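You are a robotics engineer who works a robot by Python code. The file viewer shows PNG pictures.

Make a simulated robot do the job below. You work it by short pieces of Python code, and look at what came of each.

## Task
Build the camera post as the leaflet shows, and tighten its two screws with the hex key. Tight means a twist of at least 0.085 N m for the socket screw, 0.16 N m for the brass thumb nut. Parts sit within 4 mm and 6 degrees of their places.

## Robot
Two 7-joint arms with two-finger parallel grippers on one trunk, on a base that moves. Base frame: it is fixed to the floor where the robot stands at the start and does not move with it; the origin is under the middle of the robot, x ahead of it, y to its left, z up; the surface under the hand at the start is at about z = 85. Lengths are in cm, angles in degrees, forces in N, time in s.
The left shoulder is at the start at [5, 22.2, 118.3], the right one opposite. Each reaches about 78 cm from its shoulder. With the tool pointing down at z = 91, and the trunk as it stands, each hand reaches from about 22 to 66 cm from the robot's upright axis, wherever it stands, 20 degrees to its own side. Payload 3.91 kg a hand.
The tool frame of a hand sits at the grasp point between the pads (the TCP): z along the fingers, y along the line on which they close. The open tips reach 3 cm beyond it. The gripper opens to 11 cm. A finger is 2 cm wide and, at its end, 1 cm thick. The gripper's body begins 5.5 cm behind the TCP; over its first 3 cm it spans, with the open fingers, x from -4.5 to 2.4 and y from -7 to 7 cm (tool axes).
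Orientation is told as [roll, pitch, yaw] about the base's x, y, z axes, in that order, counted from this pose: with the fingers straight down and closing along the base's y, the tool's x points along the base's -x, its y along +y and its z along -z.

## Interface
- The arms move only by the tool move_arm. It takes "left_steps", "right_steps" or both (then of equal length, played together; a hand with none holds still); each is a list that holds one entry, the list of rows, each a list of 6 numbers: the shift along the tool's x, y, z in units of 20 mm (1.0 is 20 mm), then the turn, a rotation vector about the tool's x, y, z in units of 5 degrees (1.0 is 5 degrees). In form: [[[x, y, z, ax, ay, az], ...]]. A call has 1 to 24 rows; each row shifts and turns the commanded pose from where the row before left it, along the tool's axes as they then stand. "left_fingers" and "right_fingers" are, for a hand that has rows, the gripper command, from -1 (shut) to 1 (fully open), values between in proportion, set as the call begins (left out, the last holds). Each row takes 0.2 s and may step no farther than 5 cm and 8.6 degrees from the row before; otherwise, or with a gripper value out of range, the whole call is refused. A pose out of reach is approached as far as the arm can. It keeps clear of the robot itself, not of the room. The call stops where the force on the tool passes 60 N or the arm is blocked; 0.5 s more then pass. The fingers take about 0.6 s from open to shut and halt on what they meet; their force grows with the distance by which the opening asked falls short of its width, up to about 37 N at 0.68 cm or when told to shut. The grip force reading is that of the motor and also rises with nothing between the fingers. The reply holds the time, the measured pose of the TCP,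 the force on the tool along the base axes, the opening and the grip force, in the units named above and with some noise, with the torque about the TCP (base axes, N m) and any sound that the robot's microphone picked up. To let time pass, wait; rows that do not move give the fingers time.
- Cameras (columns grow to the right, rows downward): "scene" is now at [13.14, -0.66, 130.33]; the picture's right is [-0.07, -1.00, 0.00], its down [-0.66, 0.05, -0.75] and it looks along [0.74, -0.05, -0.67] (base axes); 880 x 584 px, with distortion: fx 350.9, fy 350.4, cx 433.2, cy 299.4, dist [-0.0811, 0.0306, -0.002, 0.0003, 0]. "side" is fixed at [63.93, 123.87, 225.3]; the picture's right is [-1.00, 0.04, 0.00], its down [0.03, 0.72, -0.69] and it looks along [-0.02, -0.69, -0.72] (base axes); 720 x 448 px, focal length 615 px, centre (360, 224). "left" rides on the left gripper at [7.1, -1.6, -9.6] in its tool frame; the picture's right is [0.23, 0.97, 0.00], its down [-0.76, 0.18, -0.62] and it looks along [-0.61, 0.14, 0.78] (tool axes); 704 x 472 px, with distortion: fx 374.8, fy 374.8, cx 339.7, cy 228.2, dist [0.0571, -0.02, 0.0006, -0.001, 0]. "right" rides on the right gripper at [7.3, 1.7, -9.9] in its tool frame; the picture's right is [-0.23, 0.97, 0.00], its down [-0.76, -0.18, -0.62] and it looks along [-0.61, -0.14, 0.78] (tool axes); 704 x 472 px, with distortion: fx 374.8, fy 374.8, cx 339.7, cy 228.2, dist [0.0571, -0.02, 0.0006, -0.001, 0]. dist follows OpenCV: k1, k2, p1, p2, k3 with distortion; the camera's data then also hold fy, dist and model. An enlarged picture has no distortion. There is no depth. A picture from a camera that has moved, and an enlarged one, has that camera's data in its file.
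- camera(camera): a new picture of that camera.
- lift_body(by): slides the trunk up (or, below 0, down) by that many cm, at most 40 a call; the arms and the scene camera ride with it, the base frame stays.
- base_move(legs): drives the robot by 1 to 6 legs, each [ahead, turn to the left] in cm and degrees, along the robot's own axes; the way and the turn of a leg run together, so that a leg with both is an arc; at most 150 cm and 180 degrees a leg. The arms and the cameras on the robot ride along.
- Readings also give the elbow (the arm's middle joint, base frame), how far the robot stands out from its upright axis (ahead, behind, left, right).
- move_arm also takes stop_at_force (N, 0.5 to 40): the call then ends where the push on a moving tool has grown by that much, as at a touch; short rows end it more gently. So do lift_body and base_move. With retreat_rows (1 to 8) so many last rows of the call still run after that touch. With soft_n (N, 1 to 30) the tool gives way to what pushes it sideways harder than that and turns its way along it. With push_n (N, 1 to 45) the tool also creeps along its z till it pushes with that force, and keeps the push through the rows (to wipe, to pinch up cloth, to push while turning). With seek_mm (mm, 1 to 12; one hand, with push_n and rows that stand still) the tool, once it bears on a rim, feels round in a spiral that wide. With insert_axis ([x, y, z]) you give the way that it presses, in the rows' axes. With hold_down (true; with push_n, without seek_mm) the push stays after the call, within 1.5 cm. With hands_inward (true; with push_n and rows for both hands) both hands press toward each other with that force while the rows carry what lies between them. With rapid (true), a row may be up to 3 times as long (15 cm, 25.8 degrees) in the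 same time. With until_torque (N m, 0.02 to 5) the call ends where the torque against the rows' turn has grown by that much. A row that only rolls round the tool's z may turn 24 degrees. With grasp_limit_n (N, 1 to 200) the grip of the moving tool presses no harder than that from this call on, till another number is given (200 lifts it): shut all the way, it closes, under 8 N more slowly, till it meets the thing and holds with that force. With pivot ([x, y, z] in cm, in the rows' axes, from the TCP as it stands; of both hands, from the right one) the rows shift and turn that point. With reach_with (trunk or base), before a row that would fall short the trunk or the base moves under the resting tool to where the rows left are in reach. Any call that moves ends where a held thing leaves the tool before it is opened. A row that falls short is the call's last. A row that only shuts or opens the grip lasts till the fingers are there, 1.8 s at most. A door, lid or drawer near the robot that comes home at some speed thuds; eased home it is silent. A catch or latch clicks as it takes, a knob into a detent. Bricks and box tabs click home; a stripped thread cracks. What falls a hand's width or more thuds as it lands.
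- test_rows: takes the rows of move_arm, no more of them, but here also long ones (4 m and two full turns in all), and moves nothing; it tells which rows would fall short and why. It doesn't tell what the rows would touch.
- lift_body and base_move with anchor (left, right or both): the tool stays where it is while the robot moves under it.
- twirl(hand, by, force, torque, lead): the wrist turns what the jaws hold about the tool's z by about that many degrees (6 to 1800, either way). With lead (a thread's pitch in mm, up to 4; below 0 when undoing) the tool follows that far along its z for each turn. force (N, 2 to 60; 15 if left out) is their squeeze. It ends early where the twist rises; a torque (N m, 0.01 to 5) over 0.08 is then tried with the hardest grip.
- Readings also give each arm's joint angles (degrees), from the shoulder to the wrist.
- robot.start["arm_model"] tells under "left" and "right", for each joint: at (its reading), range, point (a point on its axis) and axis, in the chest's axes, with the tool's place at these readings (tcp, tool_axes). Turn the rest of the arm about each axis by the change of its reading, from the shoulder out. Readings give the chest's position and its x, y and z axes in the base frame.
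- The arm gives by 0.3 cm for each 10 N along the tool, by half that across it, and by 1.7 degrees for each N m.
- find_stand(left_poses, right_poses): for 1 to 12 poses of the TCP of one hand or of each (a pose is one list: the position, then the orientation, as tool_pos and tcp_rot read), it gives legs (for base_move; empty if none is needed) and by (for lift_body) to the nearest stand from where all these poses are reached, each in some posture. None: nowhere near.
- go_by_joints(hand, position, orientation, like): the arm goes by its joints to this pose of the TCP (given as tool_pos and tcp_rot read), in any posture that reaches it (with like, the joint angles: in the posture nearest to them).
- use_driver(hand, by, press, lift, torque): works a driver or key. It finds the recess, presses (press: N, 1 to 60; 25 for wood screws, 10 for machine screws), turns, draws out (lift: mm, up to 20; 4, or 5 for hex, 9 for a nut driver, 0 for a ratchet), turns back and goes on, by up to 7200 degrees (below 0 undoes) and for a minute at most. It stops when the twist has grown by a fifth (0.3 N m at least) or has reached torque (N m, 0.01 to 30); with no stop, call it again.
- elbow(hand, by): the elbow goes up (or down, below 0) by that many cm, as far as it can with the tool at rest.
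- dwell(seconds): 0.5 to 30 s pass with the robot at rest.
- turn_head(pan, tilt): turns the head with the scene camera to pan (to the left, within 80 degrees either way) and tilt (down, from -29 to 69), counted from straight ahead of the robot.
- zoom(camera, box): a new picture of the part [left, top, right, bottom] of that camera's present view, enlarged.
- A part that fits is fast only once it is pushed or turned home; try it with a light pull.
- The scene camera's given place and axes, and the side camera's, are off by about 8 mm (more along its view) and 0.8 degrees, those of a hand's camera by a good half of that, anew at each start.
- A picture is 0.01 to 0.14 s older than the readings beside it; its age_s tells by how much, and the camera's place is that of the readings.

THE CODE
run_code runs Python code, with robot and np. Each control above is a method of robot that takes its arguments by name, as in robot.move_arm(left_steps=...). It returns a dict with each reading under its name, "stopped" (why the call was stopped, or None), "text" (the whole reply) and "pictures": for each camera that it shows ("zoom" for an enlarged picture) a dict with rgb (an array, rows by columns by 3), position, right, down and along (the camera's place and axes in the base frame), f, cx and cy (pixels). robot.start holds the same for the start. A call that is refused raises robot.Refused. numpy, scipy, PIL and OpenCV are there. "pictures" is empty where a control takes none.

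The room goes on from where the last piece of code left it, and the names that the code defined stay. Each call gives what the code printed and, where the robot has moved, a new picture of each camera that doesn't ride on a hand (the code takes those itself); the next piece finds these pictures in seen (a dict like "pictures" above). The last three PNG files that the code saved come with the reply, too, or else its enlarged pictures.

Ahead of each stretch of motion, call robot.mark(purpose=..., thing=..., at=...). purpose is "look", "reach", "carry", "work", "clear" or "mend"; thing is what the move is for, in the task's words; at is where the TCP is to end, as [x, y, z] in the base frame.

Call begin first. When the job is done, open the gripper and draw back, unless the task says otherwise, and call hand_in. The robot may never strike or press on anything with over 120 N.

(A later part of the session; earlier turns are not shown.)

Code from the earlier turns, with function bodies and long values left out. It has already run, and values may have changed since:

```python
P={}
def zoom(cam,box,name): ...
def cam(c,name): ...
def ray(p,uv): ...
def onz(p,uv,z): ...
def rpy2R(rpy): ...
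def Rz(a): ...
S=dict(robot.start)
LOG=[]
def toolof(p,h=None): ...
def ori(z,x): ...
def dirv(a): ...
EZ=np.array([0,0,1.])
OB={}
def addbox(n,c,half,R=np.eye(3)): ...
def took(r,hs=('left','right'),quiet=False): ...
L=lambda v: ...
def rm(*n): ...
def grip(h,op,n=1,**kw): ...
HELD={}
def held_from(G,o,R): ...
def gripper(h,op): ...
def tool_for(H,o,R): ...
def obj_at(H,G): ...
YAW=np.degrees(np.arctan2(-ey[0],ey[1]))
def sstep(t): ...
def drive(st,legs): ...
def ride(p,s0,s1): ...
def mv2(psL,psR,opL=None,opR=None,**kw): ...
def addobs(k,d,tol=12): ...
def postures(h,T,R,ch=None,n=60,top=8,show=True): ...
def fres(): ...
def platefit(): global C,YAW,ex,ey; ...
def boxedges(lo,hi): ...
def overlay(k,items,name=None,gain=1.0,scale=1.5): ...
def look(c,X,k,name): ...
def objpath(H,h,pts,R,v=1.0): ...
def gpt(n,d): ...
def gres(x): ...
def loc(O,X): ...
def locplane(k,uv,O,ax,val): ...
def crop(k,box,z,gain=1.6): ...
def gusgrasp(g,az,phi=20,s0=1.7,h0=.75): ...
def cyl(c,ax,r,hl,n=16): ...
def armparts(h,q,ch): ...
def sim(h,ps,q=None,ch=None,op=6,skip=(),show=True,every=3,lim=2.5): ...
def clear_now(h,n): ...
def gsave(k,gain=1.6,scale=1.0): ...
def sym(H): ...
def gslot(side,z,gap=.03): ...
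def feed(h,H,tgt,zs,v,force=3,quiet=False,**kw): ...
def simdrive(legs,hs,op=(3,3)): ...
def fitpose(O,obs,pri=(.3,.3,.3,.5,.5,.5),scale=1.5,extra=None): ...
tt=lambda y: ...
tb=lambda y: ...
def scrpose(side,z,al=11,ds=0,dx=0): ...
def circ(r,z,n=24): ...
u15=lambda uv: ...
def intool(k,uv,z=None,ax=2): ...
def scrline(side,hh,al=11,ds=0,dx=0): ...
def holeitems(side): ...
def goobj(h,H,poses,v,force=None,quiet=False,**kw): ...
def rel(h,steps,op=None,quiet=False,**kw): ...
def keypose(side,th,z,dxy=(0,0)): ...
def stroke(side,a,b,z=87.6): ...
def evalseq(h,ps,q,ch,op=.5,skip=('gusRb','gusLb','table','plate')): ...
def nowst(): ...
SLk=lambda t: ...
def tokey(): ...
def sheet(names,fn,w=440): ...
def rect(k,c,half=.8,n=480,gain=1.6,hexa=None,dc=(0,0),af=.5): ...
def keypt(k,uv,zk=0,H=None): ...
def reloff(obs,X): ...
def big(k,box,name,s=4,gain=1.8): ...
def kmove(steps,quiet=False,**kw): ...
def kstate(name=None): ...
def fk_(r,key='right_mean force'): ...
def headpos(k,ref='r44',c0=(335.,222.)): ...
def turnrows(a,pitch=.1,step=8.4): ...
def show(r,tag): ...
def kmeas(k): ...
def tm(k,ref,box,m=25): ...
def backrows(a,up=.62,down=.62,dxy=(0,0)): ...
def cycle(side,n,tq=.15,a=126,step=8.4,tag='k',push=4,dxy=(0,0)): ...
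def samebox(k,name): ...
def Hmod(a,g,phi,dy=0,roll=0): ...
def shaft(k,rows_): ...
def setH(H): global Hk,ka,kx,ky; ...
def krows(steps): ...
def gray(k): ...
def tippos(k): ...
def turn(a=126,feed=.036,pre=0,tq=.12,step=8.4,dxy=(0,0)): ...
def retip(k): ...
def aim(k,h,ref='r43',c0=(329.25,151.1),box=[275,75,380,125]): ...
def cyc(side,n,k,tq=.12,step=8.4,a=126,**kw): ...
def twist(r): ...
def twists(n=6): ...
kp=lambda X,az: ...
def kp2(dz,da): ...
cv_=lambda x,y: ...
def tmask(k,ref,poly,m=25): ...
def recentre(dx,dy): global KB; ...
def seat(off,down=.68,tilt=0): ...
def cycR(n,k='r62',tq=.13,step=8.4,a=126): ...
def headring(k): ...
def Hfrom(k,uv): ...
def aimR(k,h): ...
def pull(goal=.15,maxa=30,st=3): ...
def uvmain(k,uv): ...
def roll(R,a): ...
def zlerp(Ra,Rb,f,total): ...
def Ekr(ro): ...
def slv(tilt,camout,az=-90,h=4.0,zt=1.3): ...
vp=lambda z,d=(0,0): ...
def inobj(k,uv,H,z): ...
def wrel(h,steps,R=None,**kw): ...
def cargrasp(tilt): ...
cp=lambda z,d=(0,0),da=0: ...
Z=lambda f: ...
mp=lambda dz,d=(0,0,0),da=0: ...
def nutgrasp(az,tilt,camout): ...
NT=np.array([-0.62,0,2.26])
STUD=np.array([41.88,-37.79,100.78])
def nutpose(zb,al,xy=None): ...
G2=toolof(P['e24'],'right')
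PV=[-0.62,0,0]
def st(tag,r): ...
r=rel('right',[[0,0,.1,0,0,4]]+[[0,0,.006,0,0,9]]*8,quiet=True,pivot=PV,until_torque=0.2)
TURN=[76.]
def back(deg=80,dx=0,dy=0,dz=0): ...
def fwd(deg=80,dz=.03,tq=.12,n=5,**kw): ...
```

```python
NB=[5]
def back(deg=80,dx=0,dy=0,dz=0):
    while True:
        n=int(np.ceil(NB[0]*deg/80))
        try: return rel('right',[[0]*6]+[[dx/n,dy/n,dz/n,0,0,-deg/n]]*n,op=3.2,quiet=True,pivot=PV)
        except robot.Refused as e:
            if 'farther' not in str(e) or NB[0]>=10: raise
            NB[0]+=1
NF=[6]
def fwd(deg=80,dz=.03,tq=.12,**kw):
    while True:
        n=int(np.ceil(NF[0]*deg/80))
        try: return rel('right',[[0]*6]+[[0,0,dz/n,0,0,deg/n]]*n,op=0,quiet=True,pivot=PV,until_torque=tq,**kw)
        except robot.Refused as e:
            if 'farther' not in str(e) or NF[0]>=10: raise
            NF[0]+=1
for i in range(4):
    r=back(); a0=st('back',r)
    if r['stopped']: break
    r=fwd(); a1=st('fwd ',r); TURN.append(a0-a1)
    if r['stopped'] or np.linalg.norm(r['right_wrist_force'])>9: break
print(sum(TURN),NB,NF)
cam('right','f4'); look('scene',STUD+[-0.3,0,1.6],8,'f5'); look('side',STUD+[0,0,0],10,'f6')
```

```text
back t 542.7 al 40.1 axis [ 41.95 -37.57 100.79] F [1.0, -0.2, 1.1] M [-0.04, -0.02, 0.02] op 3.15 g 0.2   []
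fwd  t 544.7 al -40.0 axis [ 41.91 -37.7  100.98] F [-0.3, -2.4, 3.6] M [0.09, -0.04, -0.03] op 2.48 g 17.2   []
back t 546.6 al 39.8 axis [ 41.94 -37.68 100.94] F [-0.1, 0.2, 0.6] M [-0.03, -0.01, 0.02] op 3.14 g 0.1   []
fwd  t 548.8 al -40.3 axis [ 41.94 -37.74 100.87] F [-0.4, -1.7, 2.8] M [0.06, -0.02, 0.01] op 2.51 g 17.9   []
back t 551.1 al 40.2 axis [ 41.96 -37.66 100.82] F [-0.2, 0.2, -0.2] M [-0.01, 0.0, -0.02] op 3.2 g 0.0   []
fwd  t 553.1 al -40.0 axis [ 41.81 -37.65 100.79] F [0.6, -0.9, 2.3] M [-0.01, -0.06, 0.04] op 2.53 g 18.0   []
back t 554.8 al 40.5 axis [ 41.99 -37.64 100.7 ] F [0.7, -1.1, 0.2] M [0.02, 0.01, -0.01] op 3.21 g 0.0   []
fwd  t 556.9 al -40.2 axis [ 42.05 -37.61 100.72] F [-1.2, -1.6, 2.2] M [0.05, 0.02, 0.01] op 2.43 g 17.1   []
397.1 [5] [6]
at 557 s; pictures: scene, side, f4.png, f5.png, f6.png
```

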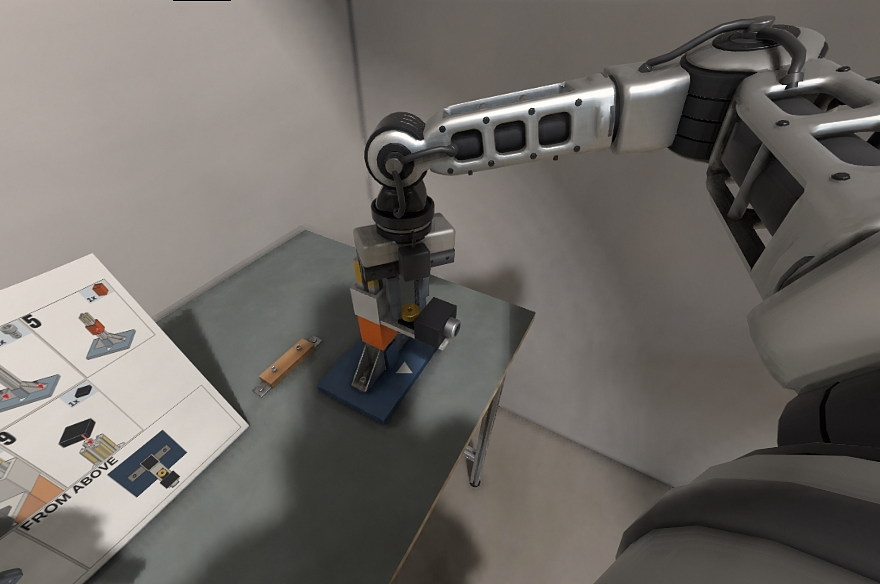

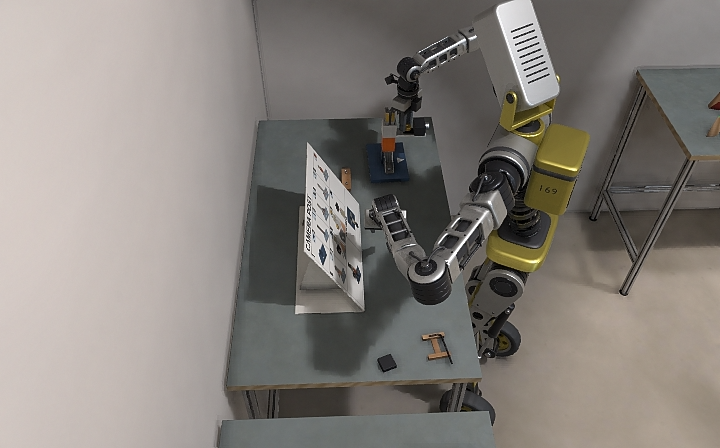

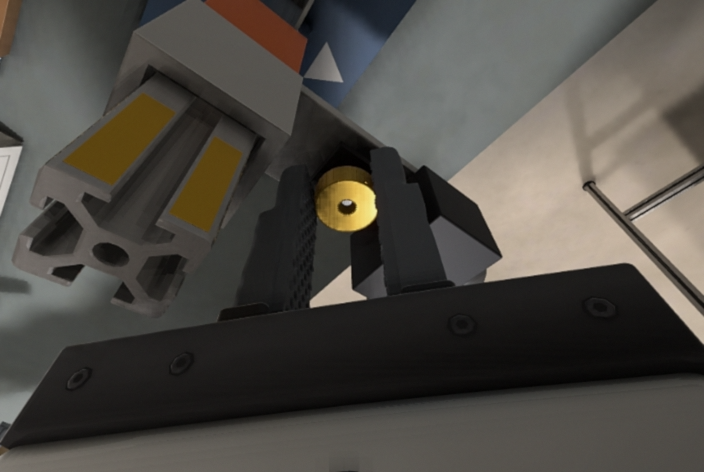

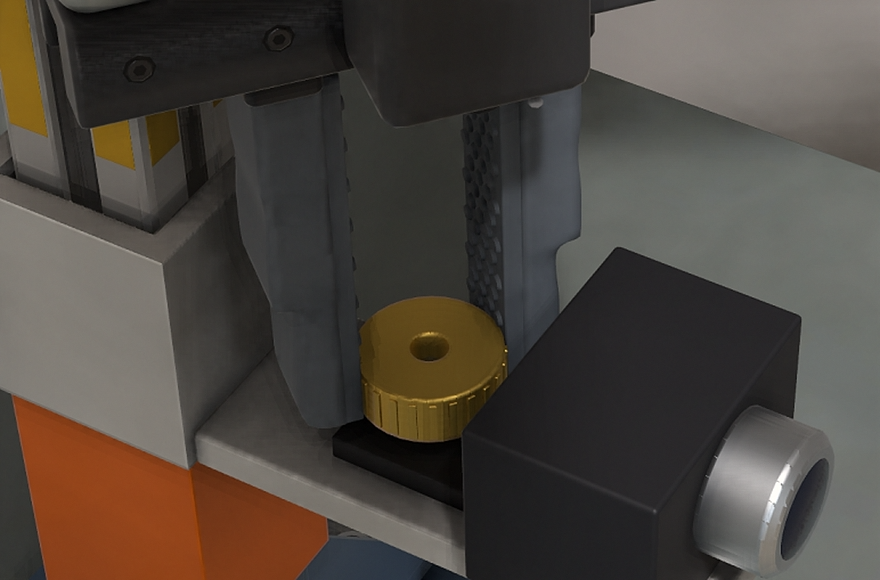

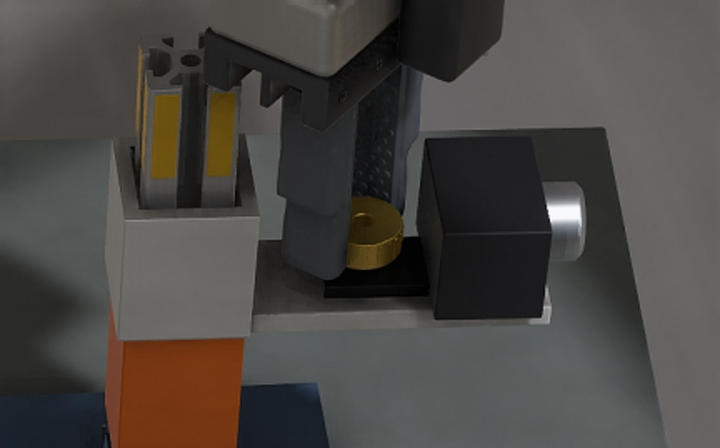

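```python
from PIL import Image
ims=[P[k]['rgb'] for k in ('e27','f3','f6')]
Image.fromarray(np.vstack([i[20:448,90:620] for i in ims])).save('cmp.png')
for k in ('f3','f6'):
    for nm,box in [('posttop',(135,60,200,130)),('car',(105,190,260,340)),('cam',(500,200,590,330)),('plate',(260,370,335,440)),('sleeve',(100,345,245,440))]:
        print(k,nm,tm(k,'e27',box,12))
look('side',[45,-37.5,93],5,'f7')
print([ (l['time'],l['chest position'],l['right_tool_pos']) for l in LOG[-10:]])
```

```text
f3 posttop (1.25, 0.0, 0.97)
f3 car (1.0, 0.75, 0.98)
f3 cam (0.5, 0.5, 1.0)
f3 plate (0.0, 0.0, 1.0)
f3 sleeve (0.25, 0.0, 0.98)
f6 posttop (3.75, 0.0, 0.97)
f6 car (2.75, 1.25, 0.98)
f6 cam (2.75, 3.25, 0.99)
f6 plate (0.0, 0.0, 1.0)
f6 sleeve (1.0, -0.5, 0.93)
[(538.6, [13.12, 0.8, 123.2], [42.35, -37.26, 103.5]), (540.8, [13.12, 0.91, 123.58], [42.31, -37.96, 103.35]), (542.7, [13.2, 0.95, 122.94], [42.41, -37.15, 103.05]), (544.7, [13.19, 0.97, 123.38], [42.38, -38.09, 103.24]), (546.6, [13.18, 0.93, 123.04], [42.41, -37.25, 103.2]), (548.8, [13.17, 0.91, 123.41], [42.42, -38.13, 103.13]), (551.1, [13.18, 0.92, 123.46], [42.41, -37.24, 103.08]), (553.1, [13.22, 0.92, 123.12], [42.29, -38.03, 103.05]), (554.8, [13.12, 0.92, 123.24], [42.44, -37.22, 102.96]), (556.9, [13.07, 0.93, 122.85], [42.53, -38.01, 102.98])]
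at 557 s; pictures: cmp.png, f7.png
```

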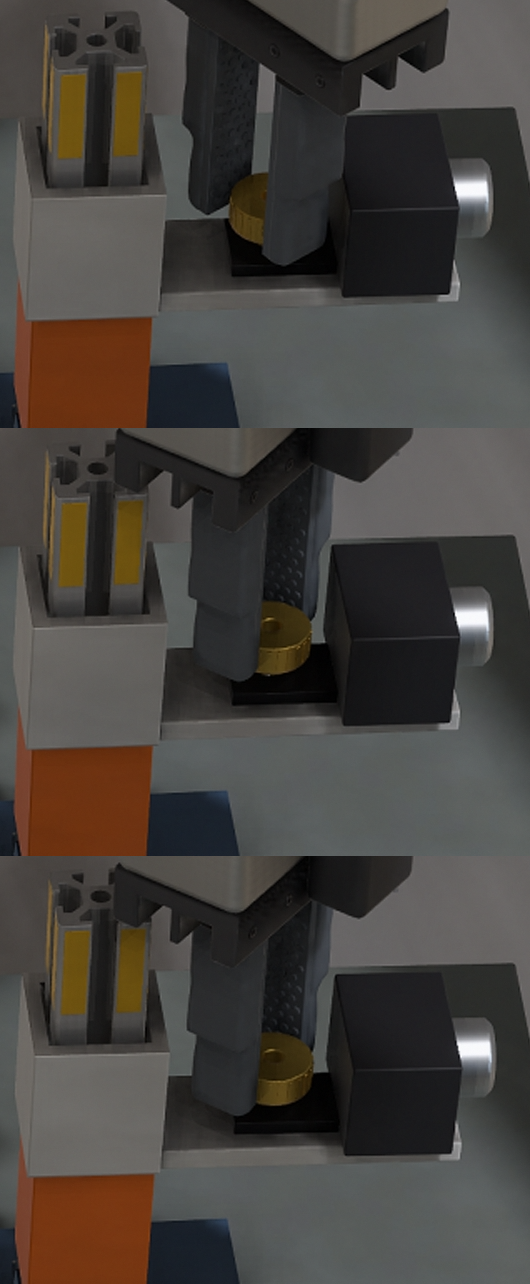

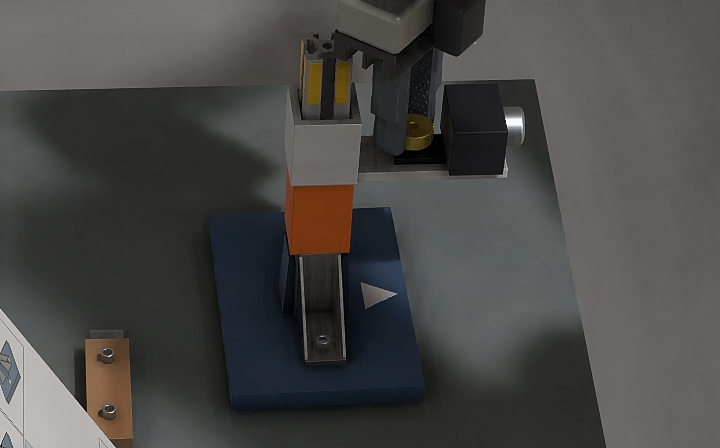

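```python
def cyc(n,zt=100.72,tq=.12):
    global r
    for i in range(n):
        R=rpy2R(S['right_tcp_rot']); ax=np.array(S['right_tool_pos'])+R@NT; al=np.degrees(np.arctan2(R[1,0],R[0,0]))-YAW
        F=np.array(S['right_wrist_force']); dw=np.clip(F[:2]*.008,-.04,.04)
        Rm=ori(-EZ,dirv(YAW+(al+40)/2)); dl=Rm.T@np.r_[dw,0]
        dz=float(np.clip((ax[2]-zt)*.5-.04,-.15,.05))
        r=back(40-al,dl[0],dl[1],dz); a0=st('back',r)
        if r['stopped']: break
        r=fwd(a0+40,dz=0,tq=tq); a1=st('fwd ',r); TURN.append(a0-a1)
        if r['stopped'] or np.linalg.norm(r['right_wrist_force'])>9: break
    print(sum(TURN))
cyc(7)
cam('right','f8'); look('scene',STUD+[-0.3,0,1.6],8,'f9'); look('side',STUD+[0,0,0],10,'f10')
```

```text
back t 558.9 al 40.5 axis [ 41.85 -37.54 100.76] F [0.2, -0.3, -0.1] M [-0.02, 0.01, -0.02] op 3.19 g 0.1   []
fwd  t 561.4 al -40.3 axis [ 41.92 -37.62 100.78] F [1.1, -0.8, -0.5] M [-0.02, -0.08, 0.06] op 2.5 g 17.4   []
back t 563.5 al 40.5 axis [ 41.92 -37.46 100.85] F [-0.4, -0.7, 0.0] M [0.01, -0.01, 0.0] op 3.18 g 0.1   []
fwd  t 565.9 al -40.5 axis [ 41.98 -37.62 100.81] F [1.1, -2.0, 1.2] M [0.06, -0.05, 0.05] op 2.53 g 17.5   []
back t 568.0 al 40.1 axis [ 42.03 -37.49 100.79] F [0.6, -0.8, -0.6] M [0.01, 0.0, 0.0] op 3.19 g 0.1   []
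fwd  t 570.6 al -40.0 axis [ 41.87 -37.65 100.86] F [0.2, -0.3, 0.1] M [0.04, -0.02, 0.04] op 2.44 g 17.7   []
back t 572.7 al 40.5 axis [ 41.97 -37.61 100.72] F [-0.6, -0.3, -0.5] M [0.04, -0.02, -0.01] op 3.23 g 0.0   []
fwd  t 575.1 al -40.3 axis [ 42.06 -37.67 100.66] F [0.7, 0.6, -1.8] M [0.03, -0.09, 0.03] op 2.5 g 17.4   []
back t 576.9 al 40.4 axis [ 41.97 -37.69 100.84] F [0.4, -0.3, 0.3] M [-0.01, 0.03, -0.01] op 3.19 g 0.0   []
fwd  t 579.3 al -40.2 axis [ 41.85 -37.67 100.73] F [-0.8, -0.8, 0.3] M [0.06, 0.01, -0.02] op 2.53 g 17.1   []
back t 581.5 al 40.3 axis [ 42.01 -37.64 100.76] F [0.9, -0.1, 0.4] M [0.01, 0.01, 0.01] op 3.19 g 0.1   []
fwd  t 584.0 al -40.3 axis [ 41.94 -37.63 100.9 ] F [-0.6, -0.5, 1.0] M [0.08, -0.1, 0.01] op 2.47 g 17.7   []
back t 586.2 al 40.0 axis [ 41.95 -37.58 100.76] F [-0.3, 0.0, 0.0] M [0.0, 0.01, 0.01] op 3.23 g 0.1   []
fwd  t 588.2 al -40.2 axis [ 41.94 -37.61 100.74] F [1.0, 0.3, 0.2] M [0.02, -0.04, 0.01] op 2.51 g 17.7   []
961.2000000000003
at 588 s; pictures: scene, side, f8.png, f9.png, f10.png
```

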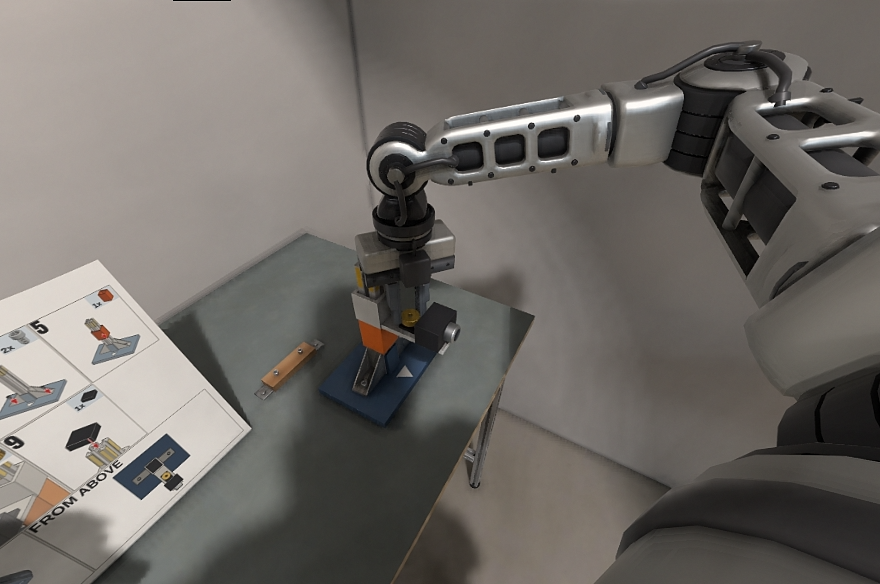

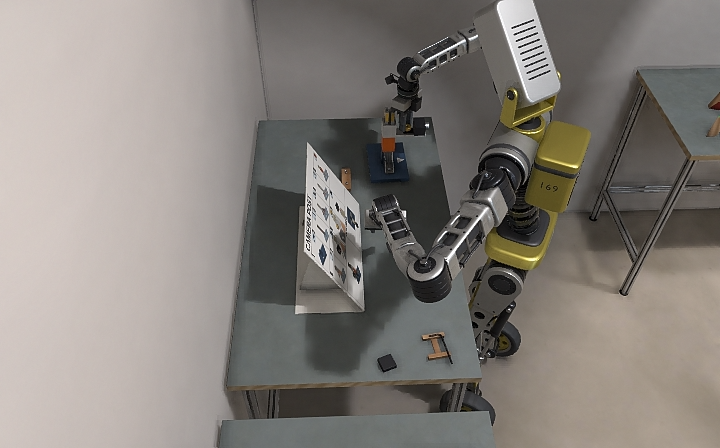

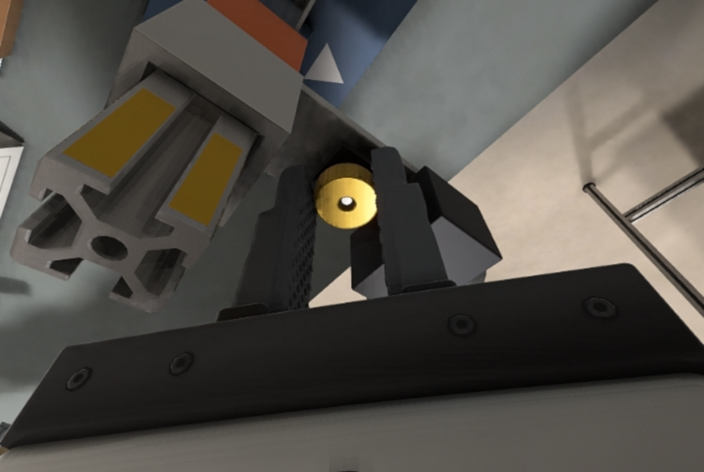

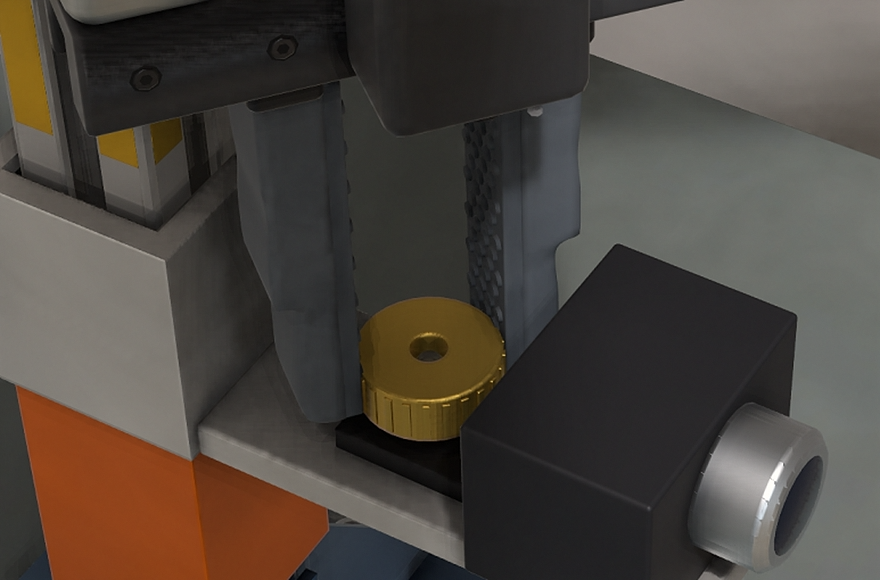

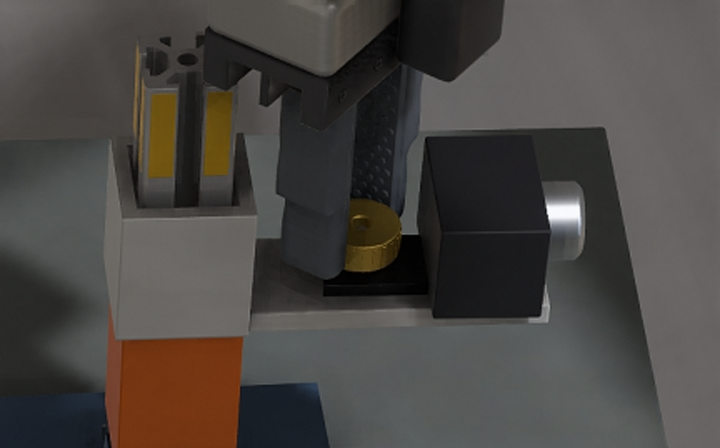

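```python
cyc(8,zt=100.66)
cam('right','f11'); look('scene',STUD+[-0.3,0,1.6],8,'f12'); look('side',STUD+[0,0,0],10,'f13')
```

```text
back t 590.4 al 40.4 axis [ 41.92 -37.71 100.85] F [0.8, -0.2, -0.4] M [-0.03, -0.01, -0.03] op 3.24 g 0.1   []
fwd  t 592.9 al -40.2 axis [ 41.97 -37.6  100.83] F [0.3, -0.4, 0.0] M [-0.01, 0.01, 0.04] op 2.52 g 16.8   []
back t 595.0 al 40.2 axis [ 41.83 -37.71 100.66] F [-0.1, 0.4, -0.3] M [-0.02, 0.0, -0.04] op 3.2 g 0.0   []
fwd  t 597.5 al -39.9 axis [ 41.97 -37.61 100.71] F [0.9, 0.0, 0.2] M [0.11, -0.08, 0.04] op 2.45 g 17.3   []
back t 599.5 al 40.1 axis [ 41.96 -37.59 100.66] F [-0.3, 0.4, -0.2] M [0.01, -0.01, -0.02] op 3.23 g 0.1   []
fwd  t 601.9 al -40.3 axis [ 41.87 -37.63 100.77] F [-0.4, -0.9, -1.0] M [0.04, -0.04, -0.02] op 2.52 g 17.9   []
back t 604.0 al 40.5 axis [ 41.87 -37.69 100.8 ] F [-0.2, 0.1, -0.4] M [-0.03, 0.0, 0.02] op 3.22 g 0.1   []
fwd  t 606.5 al -40.4 axis [ 42.01 -37.71 100.77] F [0.4, -1.2, 1.4] M [-0.02, -0.03, 0.02] op 2.51 g 18.1   []
back t 608.5 al 40.3 axis [ 42.04 -37.53 100.7 ] F [0.0, -0.2, 0.1] M [-0.01, 0.03, 0.0] op 3.2 g 0.0   []
fwd  t 610.9 al -40.3 axis [ 42.02 -37.59 100.66] F [-1.3, -1.5, 1.1] M [0.11, -0.05, 0.05] op 2.44 g 16.9   []
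back t 613.0 al 40.1 axis [ 42.01 -37.63 100.87] F [-0.5, 0.4, -0.1] M [0.0, -0.02, -0.02] op 3.25 g 0.0   []
fwd  t 615.7 al -34.1 axis [ 41.99 -37.59 100.87] F [-0.7, -0.5, 0.3] M [-0.01, 0.05, -0.12] op 2.55 g 18.2  stopped in row 8 (right hand): the torque grew by the amount asked; the commanded pose is  []
1438.0000000000005
at 616 s; pictures: scene, side, f11.png, f12.png, f13.png
```

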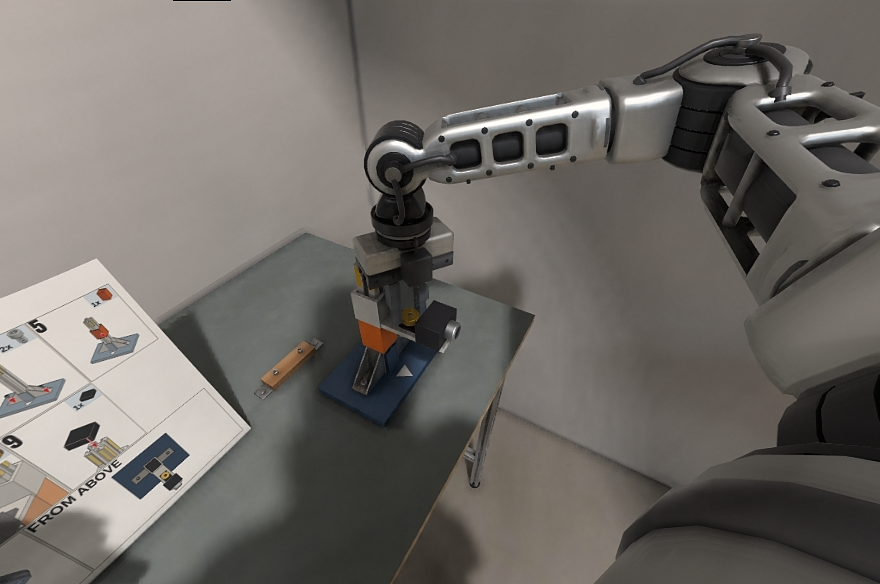

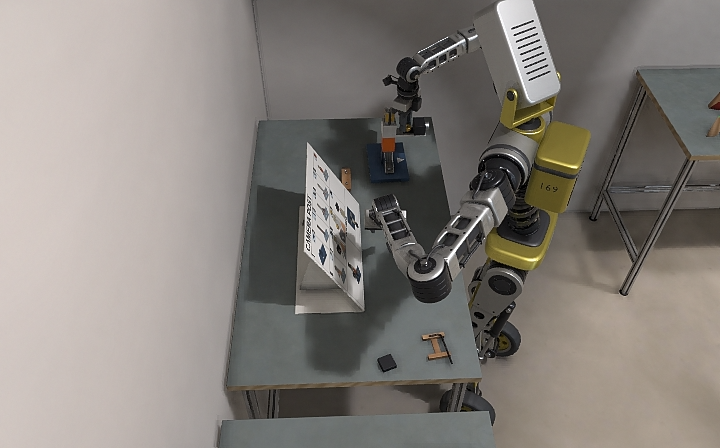

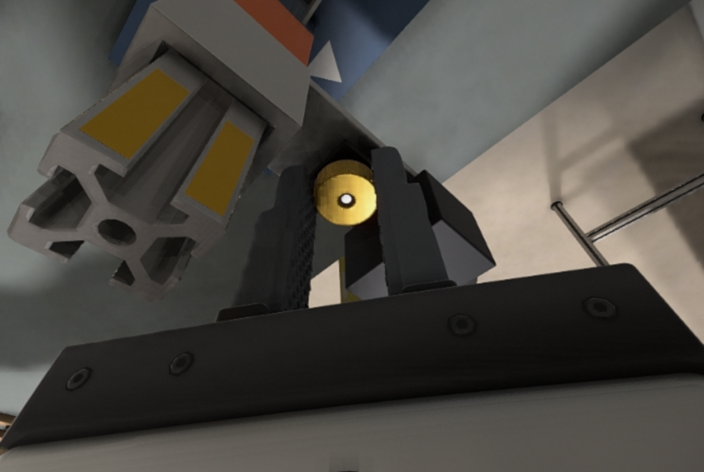

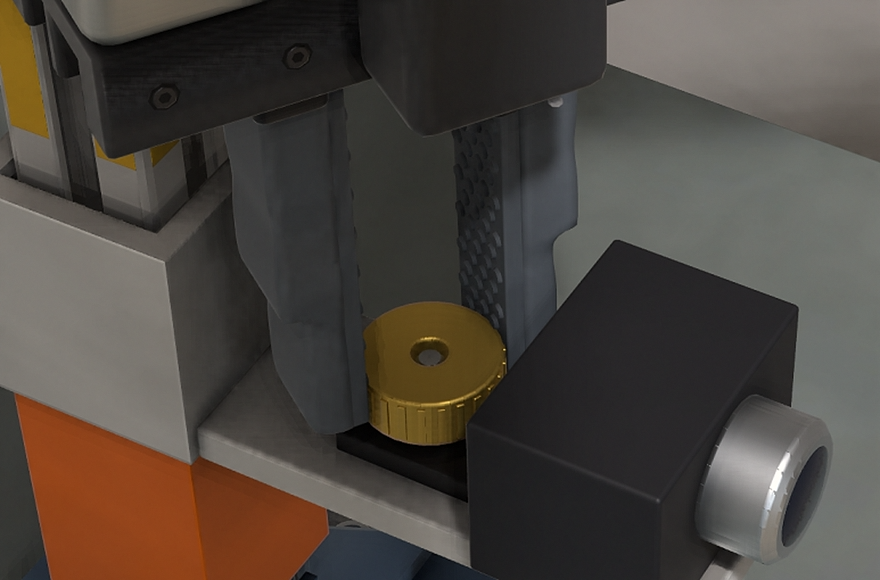

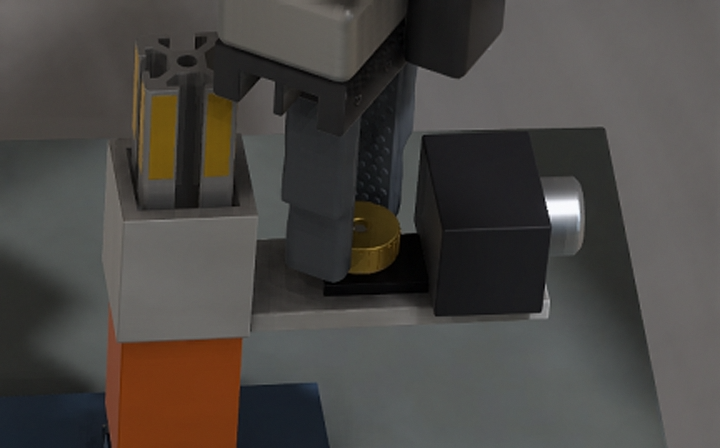

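```python
print(r['stopped'])
for nm,box in [('posttop',(135,60,200,130)),('car',(105,190,260,340)),('cam',(500,200,590,330)),('plate',(260,370,335,440))]:
    print(nm,tm('f13','e27',box,12))
def axt(r):
    R=rpy2R(r['right_tcp_rot']); d=R@NT; F=np.array(r['right_wrist_force']); M=np.array(r['right_ft_torque'])
    return float((M-np.cross(d/100,F))[2])
for i in range(4):
    r=rel('right',[[0,0,0,0,0,2.5]],quiet=True,pivot=PV); al=st('step',r); print('   twist %.3f'%axt(r))
    if axt(r)>0.22 or al<-43: break
cam('right','f14'); look('side',STUD+[0,0,0],10,'f15')
for nm,box in [('posttop',(135,60,200,130)),('car',(105,190,260,340)),('cam',(500,200,590,330)),('plate',(260,370,335,440))]:
    print(nm,tm('f15','e27',box,12))
```

```text
stopped in row 8 (right hand): the torque grew by the amount asked; the commanded pose is now the measured one
posttop (0.75, 0.75, 0.98)
car (1.25, 1.5, 0.98)
cam (1.75, -1.5, 0.99)
plate (0.0, 0.0, 1.0)
step t 616.2 al -35.9 axis [ 41.97 -37.48 100.82] F [-1.2, 0.8, 0.4] M [0.03, -0.03, 0.08] op 2.55 g 17.5   []
   twist 0.080
step t 616.7 al -38.5 axis [ 41.99 -37.44 100.83] F [0.5, -0.6, 0.0] M [-0.01, 0.01, 0.12] op 2.55 g 17.4   []
   twist 0.119
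step t 617.3 al -41.3 axis [ 41.86 -37.5  100.79] F [0.1, -0.1, 0.0] M [0.01, 0.02, 0.07] op 2.54 g 17.9   []
   twist 0.070
step t 617.8 al -43.5 axis [ 41.88 -37.5  100.79] F [-0.3, -0.1, -0.1] M [0.02, 0.0, 0.09] op 2.54 g 17.5   []
   twist 0.088
posttop (0.0, -1.5, 0.96)
car (-1.0, -0.25, 0.98)
cam (1.5, 2.75, 0.99)
plate (0.0, 0.0, 1.0)
at 618 s; pictures: scene, side, f14.png, f15.png
```

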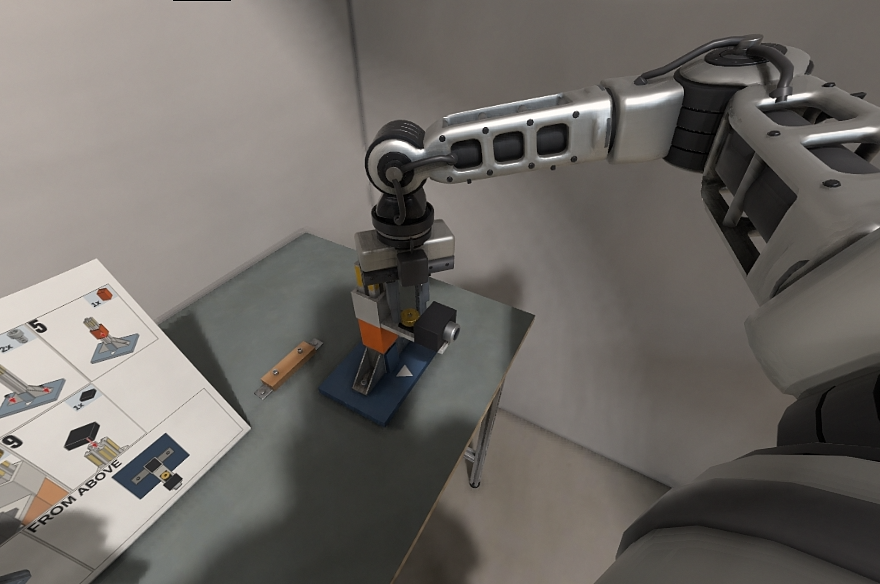

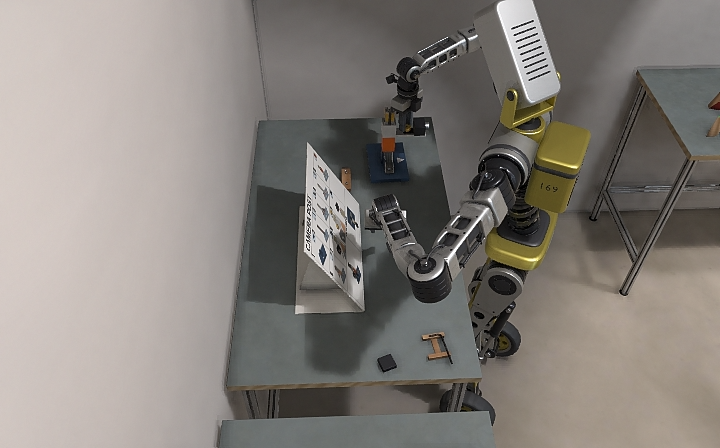

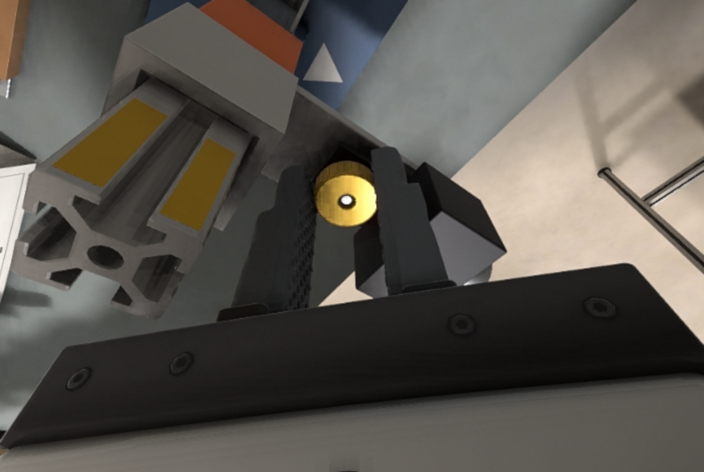

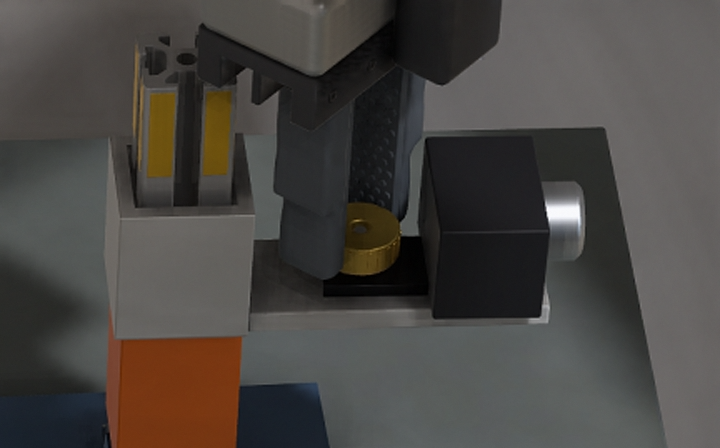

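```python
r=back(78,0,0,0.05); al=st('back',r)
look('side',[47.9,-37.5,88],7,'pl0')
BX={'front':(130,330,560,420)}
r=rel('right',[[0]*6,[0,0,0,0,0,4],[0,0,.02,0,0,4],[0,0,.02,0,0,4]],op=0,quiet=True,pivot=PV,grasp_limit_n=30); al=st('step',r); print('   twist %.3f'%axt(r))
TW=[(al,axt(r))]
for i in range(10):
    if np.mean([t for a,t in TW[-2:]])>0.235 or TW[-1][1]>0.28 or al<-36: break
    r=rel('right',[[0,0,0.005,0,0,3],[0,0,0.005,0,0,3]],quiet=True,pivot=PV); al=st('step',r); TW.append((al,axt(r)))
    look('side',[47.9,-37.5,88],7,'pl1'); sh=[tm('pl1','pl0',b,10) for b in [(190,330,260,420),(440,320,520,410)]]
    print('   twist %.3f'%axt(r),sh)
    if max(abs(s[0])+abs(s[1]) for s in sh)>2.5: break
cam('right','f16'); look('side',STUD+[0,0,0],10,'f17')
```

```text
back t 619.6 al 34.4 axis [ 41.92 -37.4  100.85] F [0.0, -0.3, -0.3] M [0.01, -0.01, 0.01] op 3.21 g 0.0   []
step t 621.1 al 22.7 axis [ 41.92 -37.58 100.92] F [-0.8, 0.4, 2.7] M [0.01, 0.04, 0.29] op 2.43 g 26.5   []
   twist 0.294
at 621 s; pictures: scene, side, pl0.png, f16.png, f17.png
```

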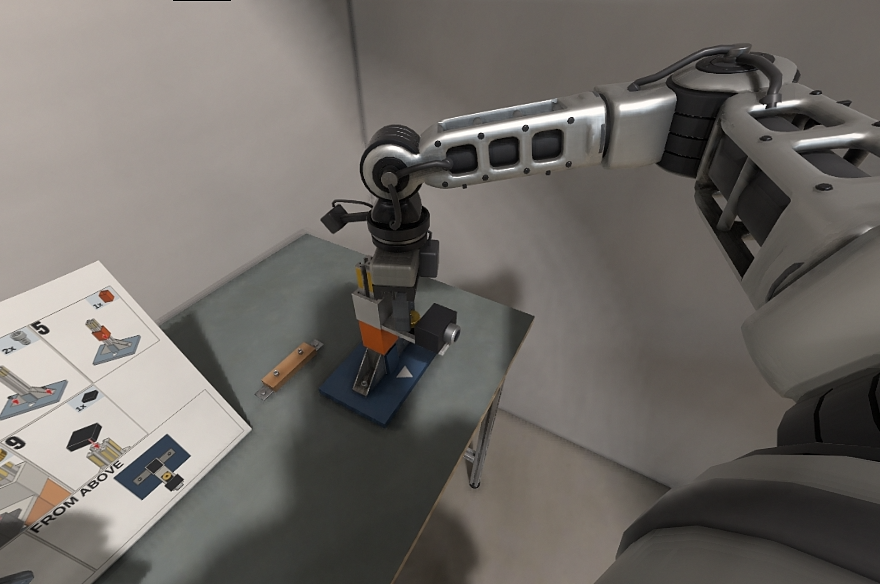

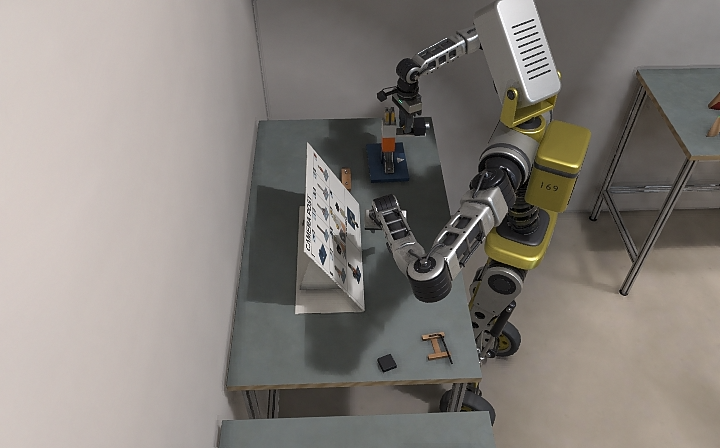

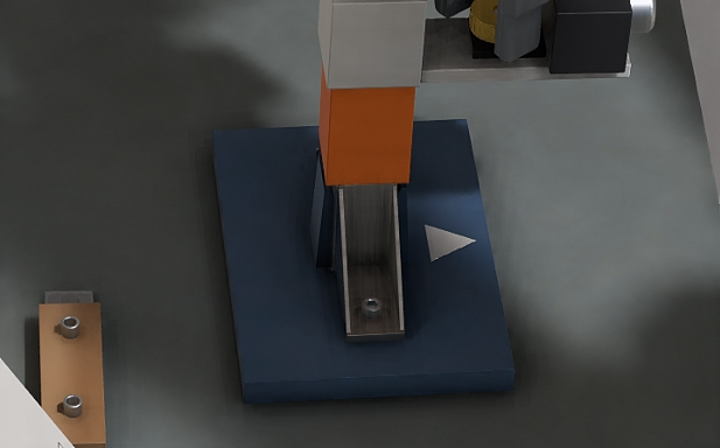

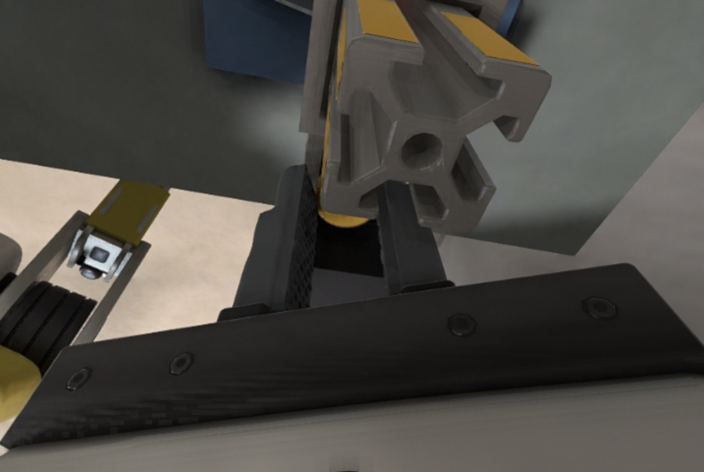

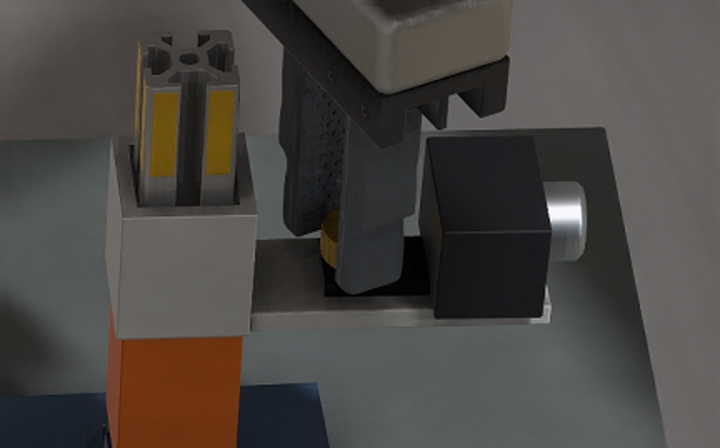

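```python
for i in range(3):
    r=took(robot.dwell(seconds=0.5),['right'],quiet=True); st('hold',r); print('   twist %.3f'%axt(r))
look('side',[47.9,-37.5,88],7,'pl1'); print([tm('pl1','pl0',b,10) for b in [(190,330,260,420),(440,320,520,410)]])
print(r['text'][-600:])
```

```text
hold t 621.6 al 22.4 axis [ 41.92 -37.57 100.92] F [0.2, 0.2, 2.6] M [0.02, 0.07, 0.22] op 2.43 g 26.7 [-0.23, 0.15, 2.36]  []
   twist 0.221
hold t 622.1 al 22.4 axis [ 41.92 -37.57 100.92] F [-0.1, 1.1, 2.4] M [0.03, 0.06, 0.23] op 2.43 g 26.8 [0.1, 0.25, 2.28]  []
   twist 0.237
hold t 622.6 al 22.4 axis [ 41.93 -37.57 100.92] F [-0.4, 0.7, 2.7] M [-0.01, 0.02, 0.21] op 2.43 g 27.5 [-0.08, 0.36, 2.52]  []
   twist 0.215
[(0.0, -0.25, 0.99), (0.0, -0.75, 0.96)]
, 103.18]
right_tcp_rot: [-0.2, -0.1, -155.7]
right_wrist_force: [-0.4, 0.7, 2.7]
right_mean force: [-0.08, 0.36, 2.52]
right_ft_torque: [-0.01, 0.02, 0.21]
right_opening: 2.43
right_grasp_force: 27.5
right_joint angles: [100.6, 47.6, -107.4, 105.1, -85.3, 79.1, 4.4]
right_elbow: [16.84, -49.17, 127.5]
trunk travel left (down, up): [-47.9, 0.3]
robot x, y, heading: [13.42, 1.14, -27.1]
stands out: [52.2, 29.3, 57.9, 49.7]
chest position: [13.13, 0.96, 124.08]
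chest axes: [[0.8896, -0.4567, 0.0002], [0.4567, 0.8896, -0.0001], [-0.0001, 0.0002, 1.0]]
head pan, tilt: [-32.1, 41.9]
stops so far: 1
at 623 s; pictures: scene, side, pl1.png
```

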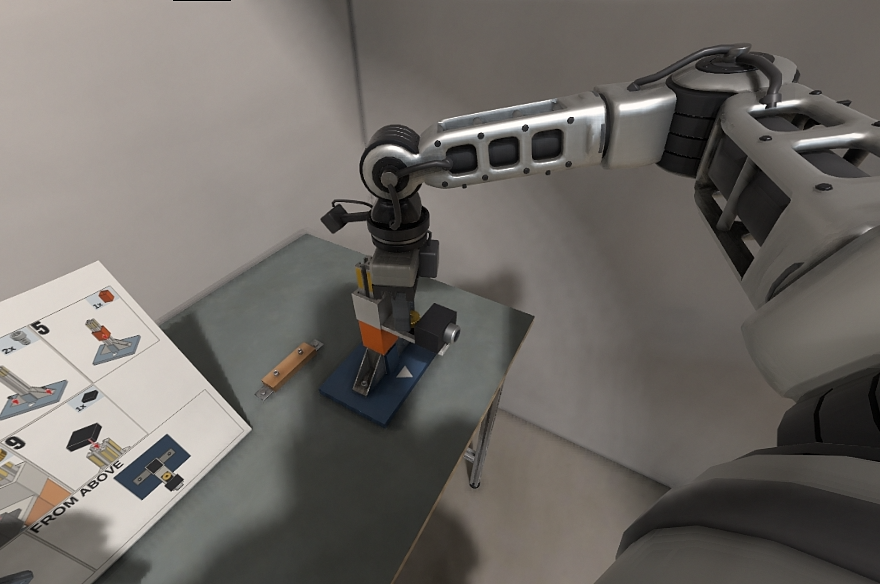

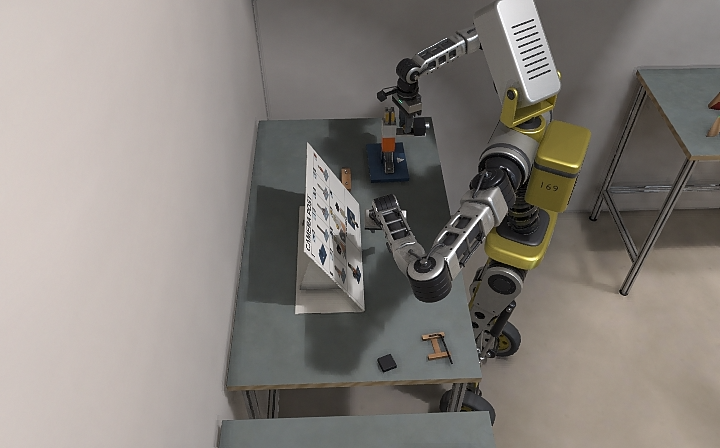

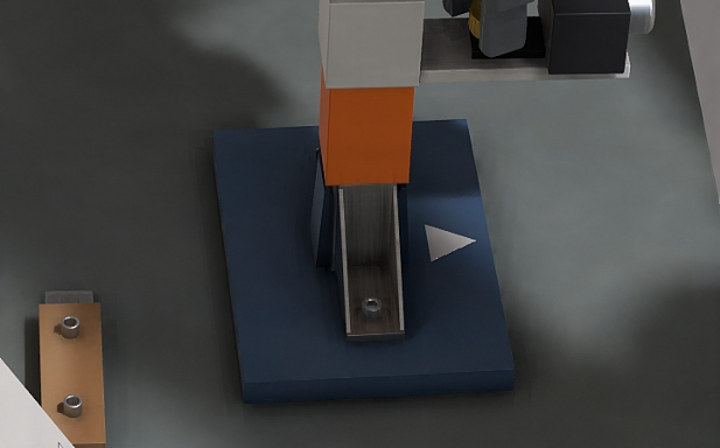

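```python
look('side',[53.4,41.1,85.6],12,'g1')
big('g1',(200,60,520,400),'g1b',3,2.5)
```

```text
at 623 s; pictures: g1.png, g1b.png
```

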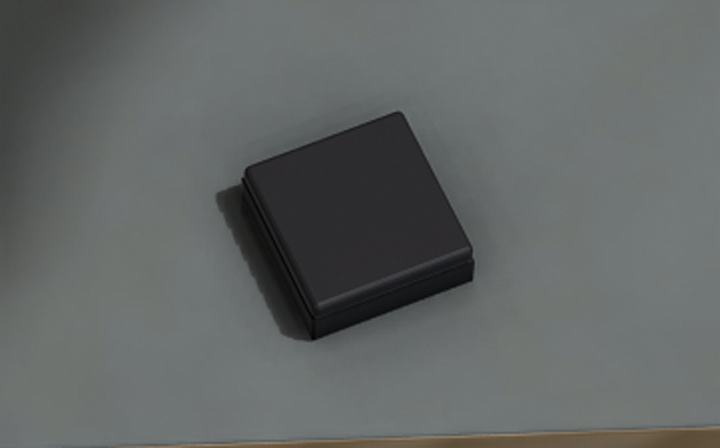

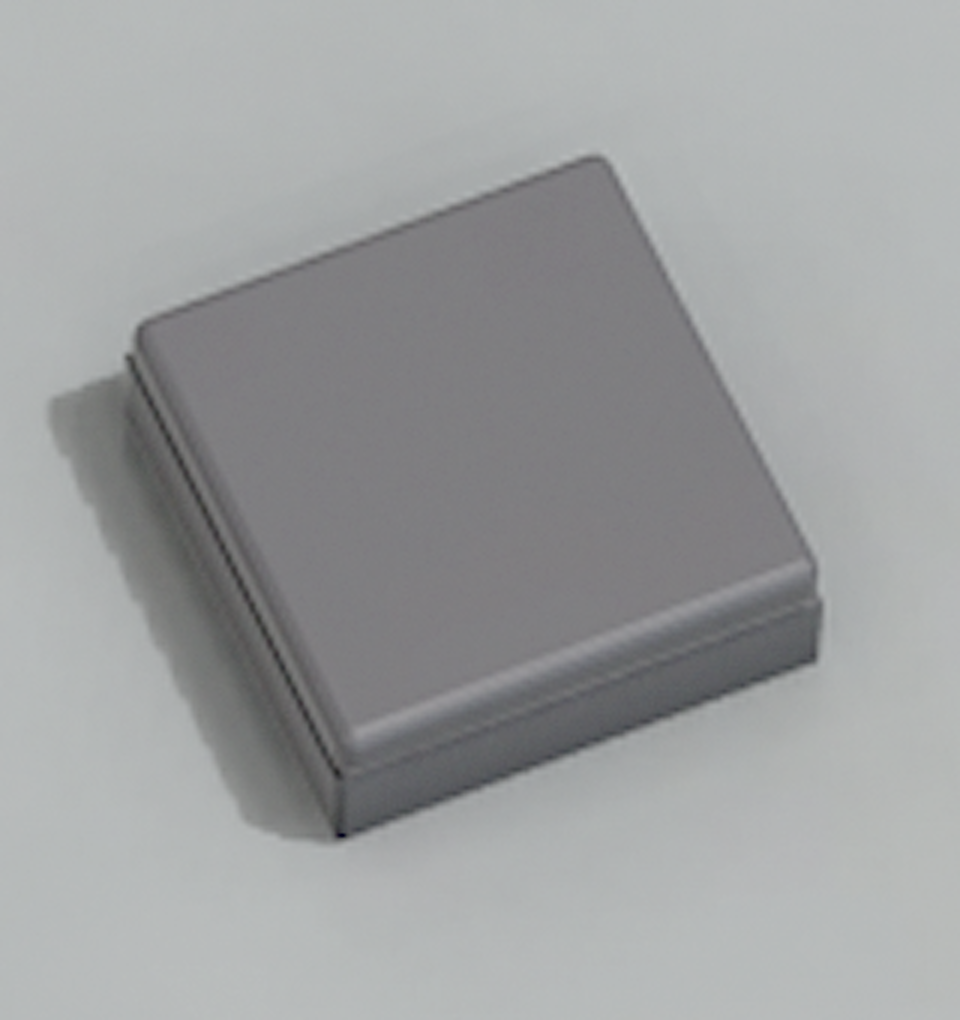

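```python
k=P['g1']; f=lambda u,v:(200+u/3,60+v/3)
A=onz(k,f(341,838),85.0); B=onz(k,f(818,660),85.0); print(A.round(2),B.round(2),np.linalg.norm(A-B).round(2),np.degrees(np.arctan2(*(A-B)[[1,0]])).round(1))
def zabove(base,uv):
    o,dv=ray(k,uv); t=(base[:2]-o[:2])@dv[:2]/(dv[:2]@dv[:2]); return (o+dv*t)[2]
zs=zabove(A,f(341,772)); print('skirt top',zs,zabove(B,f(821,600)),'top',zabove(A,f(350,742)))
Lc=onz(k,f(127,357),zs); print(Lc.round(2),np.linalg.norm(Lc-[A[0],A[1],zs]).round(2),np.degrees(np.arctan2(*(A-Lc)[[1,0]])).round(1))
CAP=np.r_[((Lc+B)/2)[:2],85.0]; CYAW=np.degrees(np.arctan2(*(A-B)[[1,0]])); print(CAP.round(2),CYAW)
addbox('cap',CAP+[0,0,.62],[1.92,1.92,.62],Rz(CYAW))
addbox('nut',np.r_[STUD[:2],100.0],[1.2,1.2,.65]); HELD['right']=None
print(OB['strut'],OB['leaf'])
```

```text
[54.55 43.5  85.  ] [51.04 42.2  85.  ] 3.74 20.2
skirt top 85.9110257093489 85.82447138515414 top 86.33059095145634
[55.89 40.08 85.91] 3.67 111.5
[53.46 41.14 85.  ] 20.198393589002702
(array([70. ,  3.4, 95. ]), array([ 8., 11., 10.]), array([[1., 0., 0.],
       [0., 1., 0.],
       [0., 0., 1.]])) (array([66.5,  3.4, 97.9]), array([15.2 , 21.1 ,  0.25]), array([[ 0.495,  0.   , -0.869],
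       [ 0.   ,  1.   ,  0.   ],
       [ 0.869,  0.   ,  0.495]]))
at 623 s; pictures: none, as the robot has not moved
```

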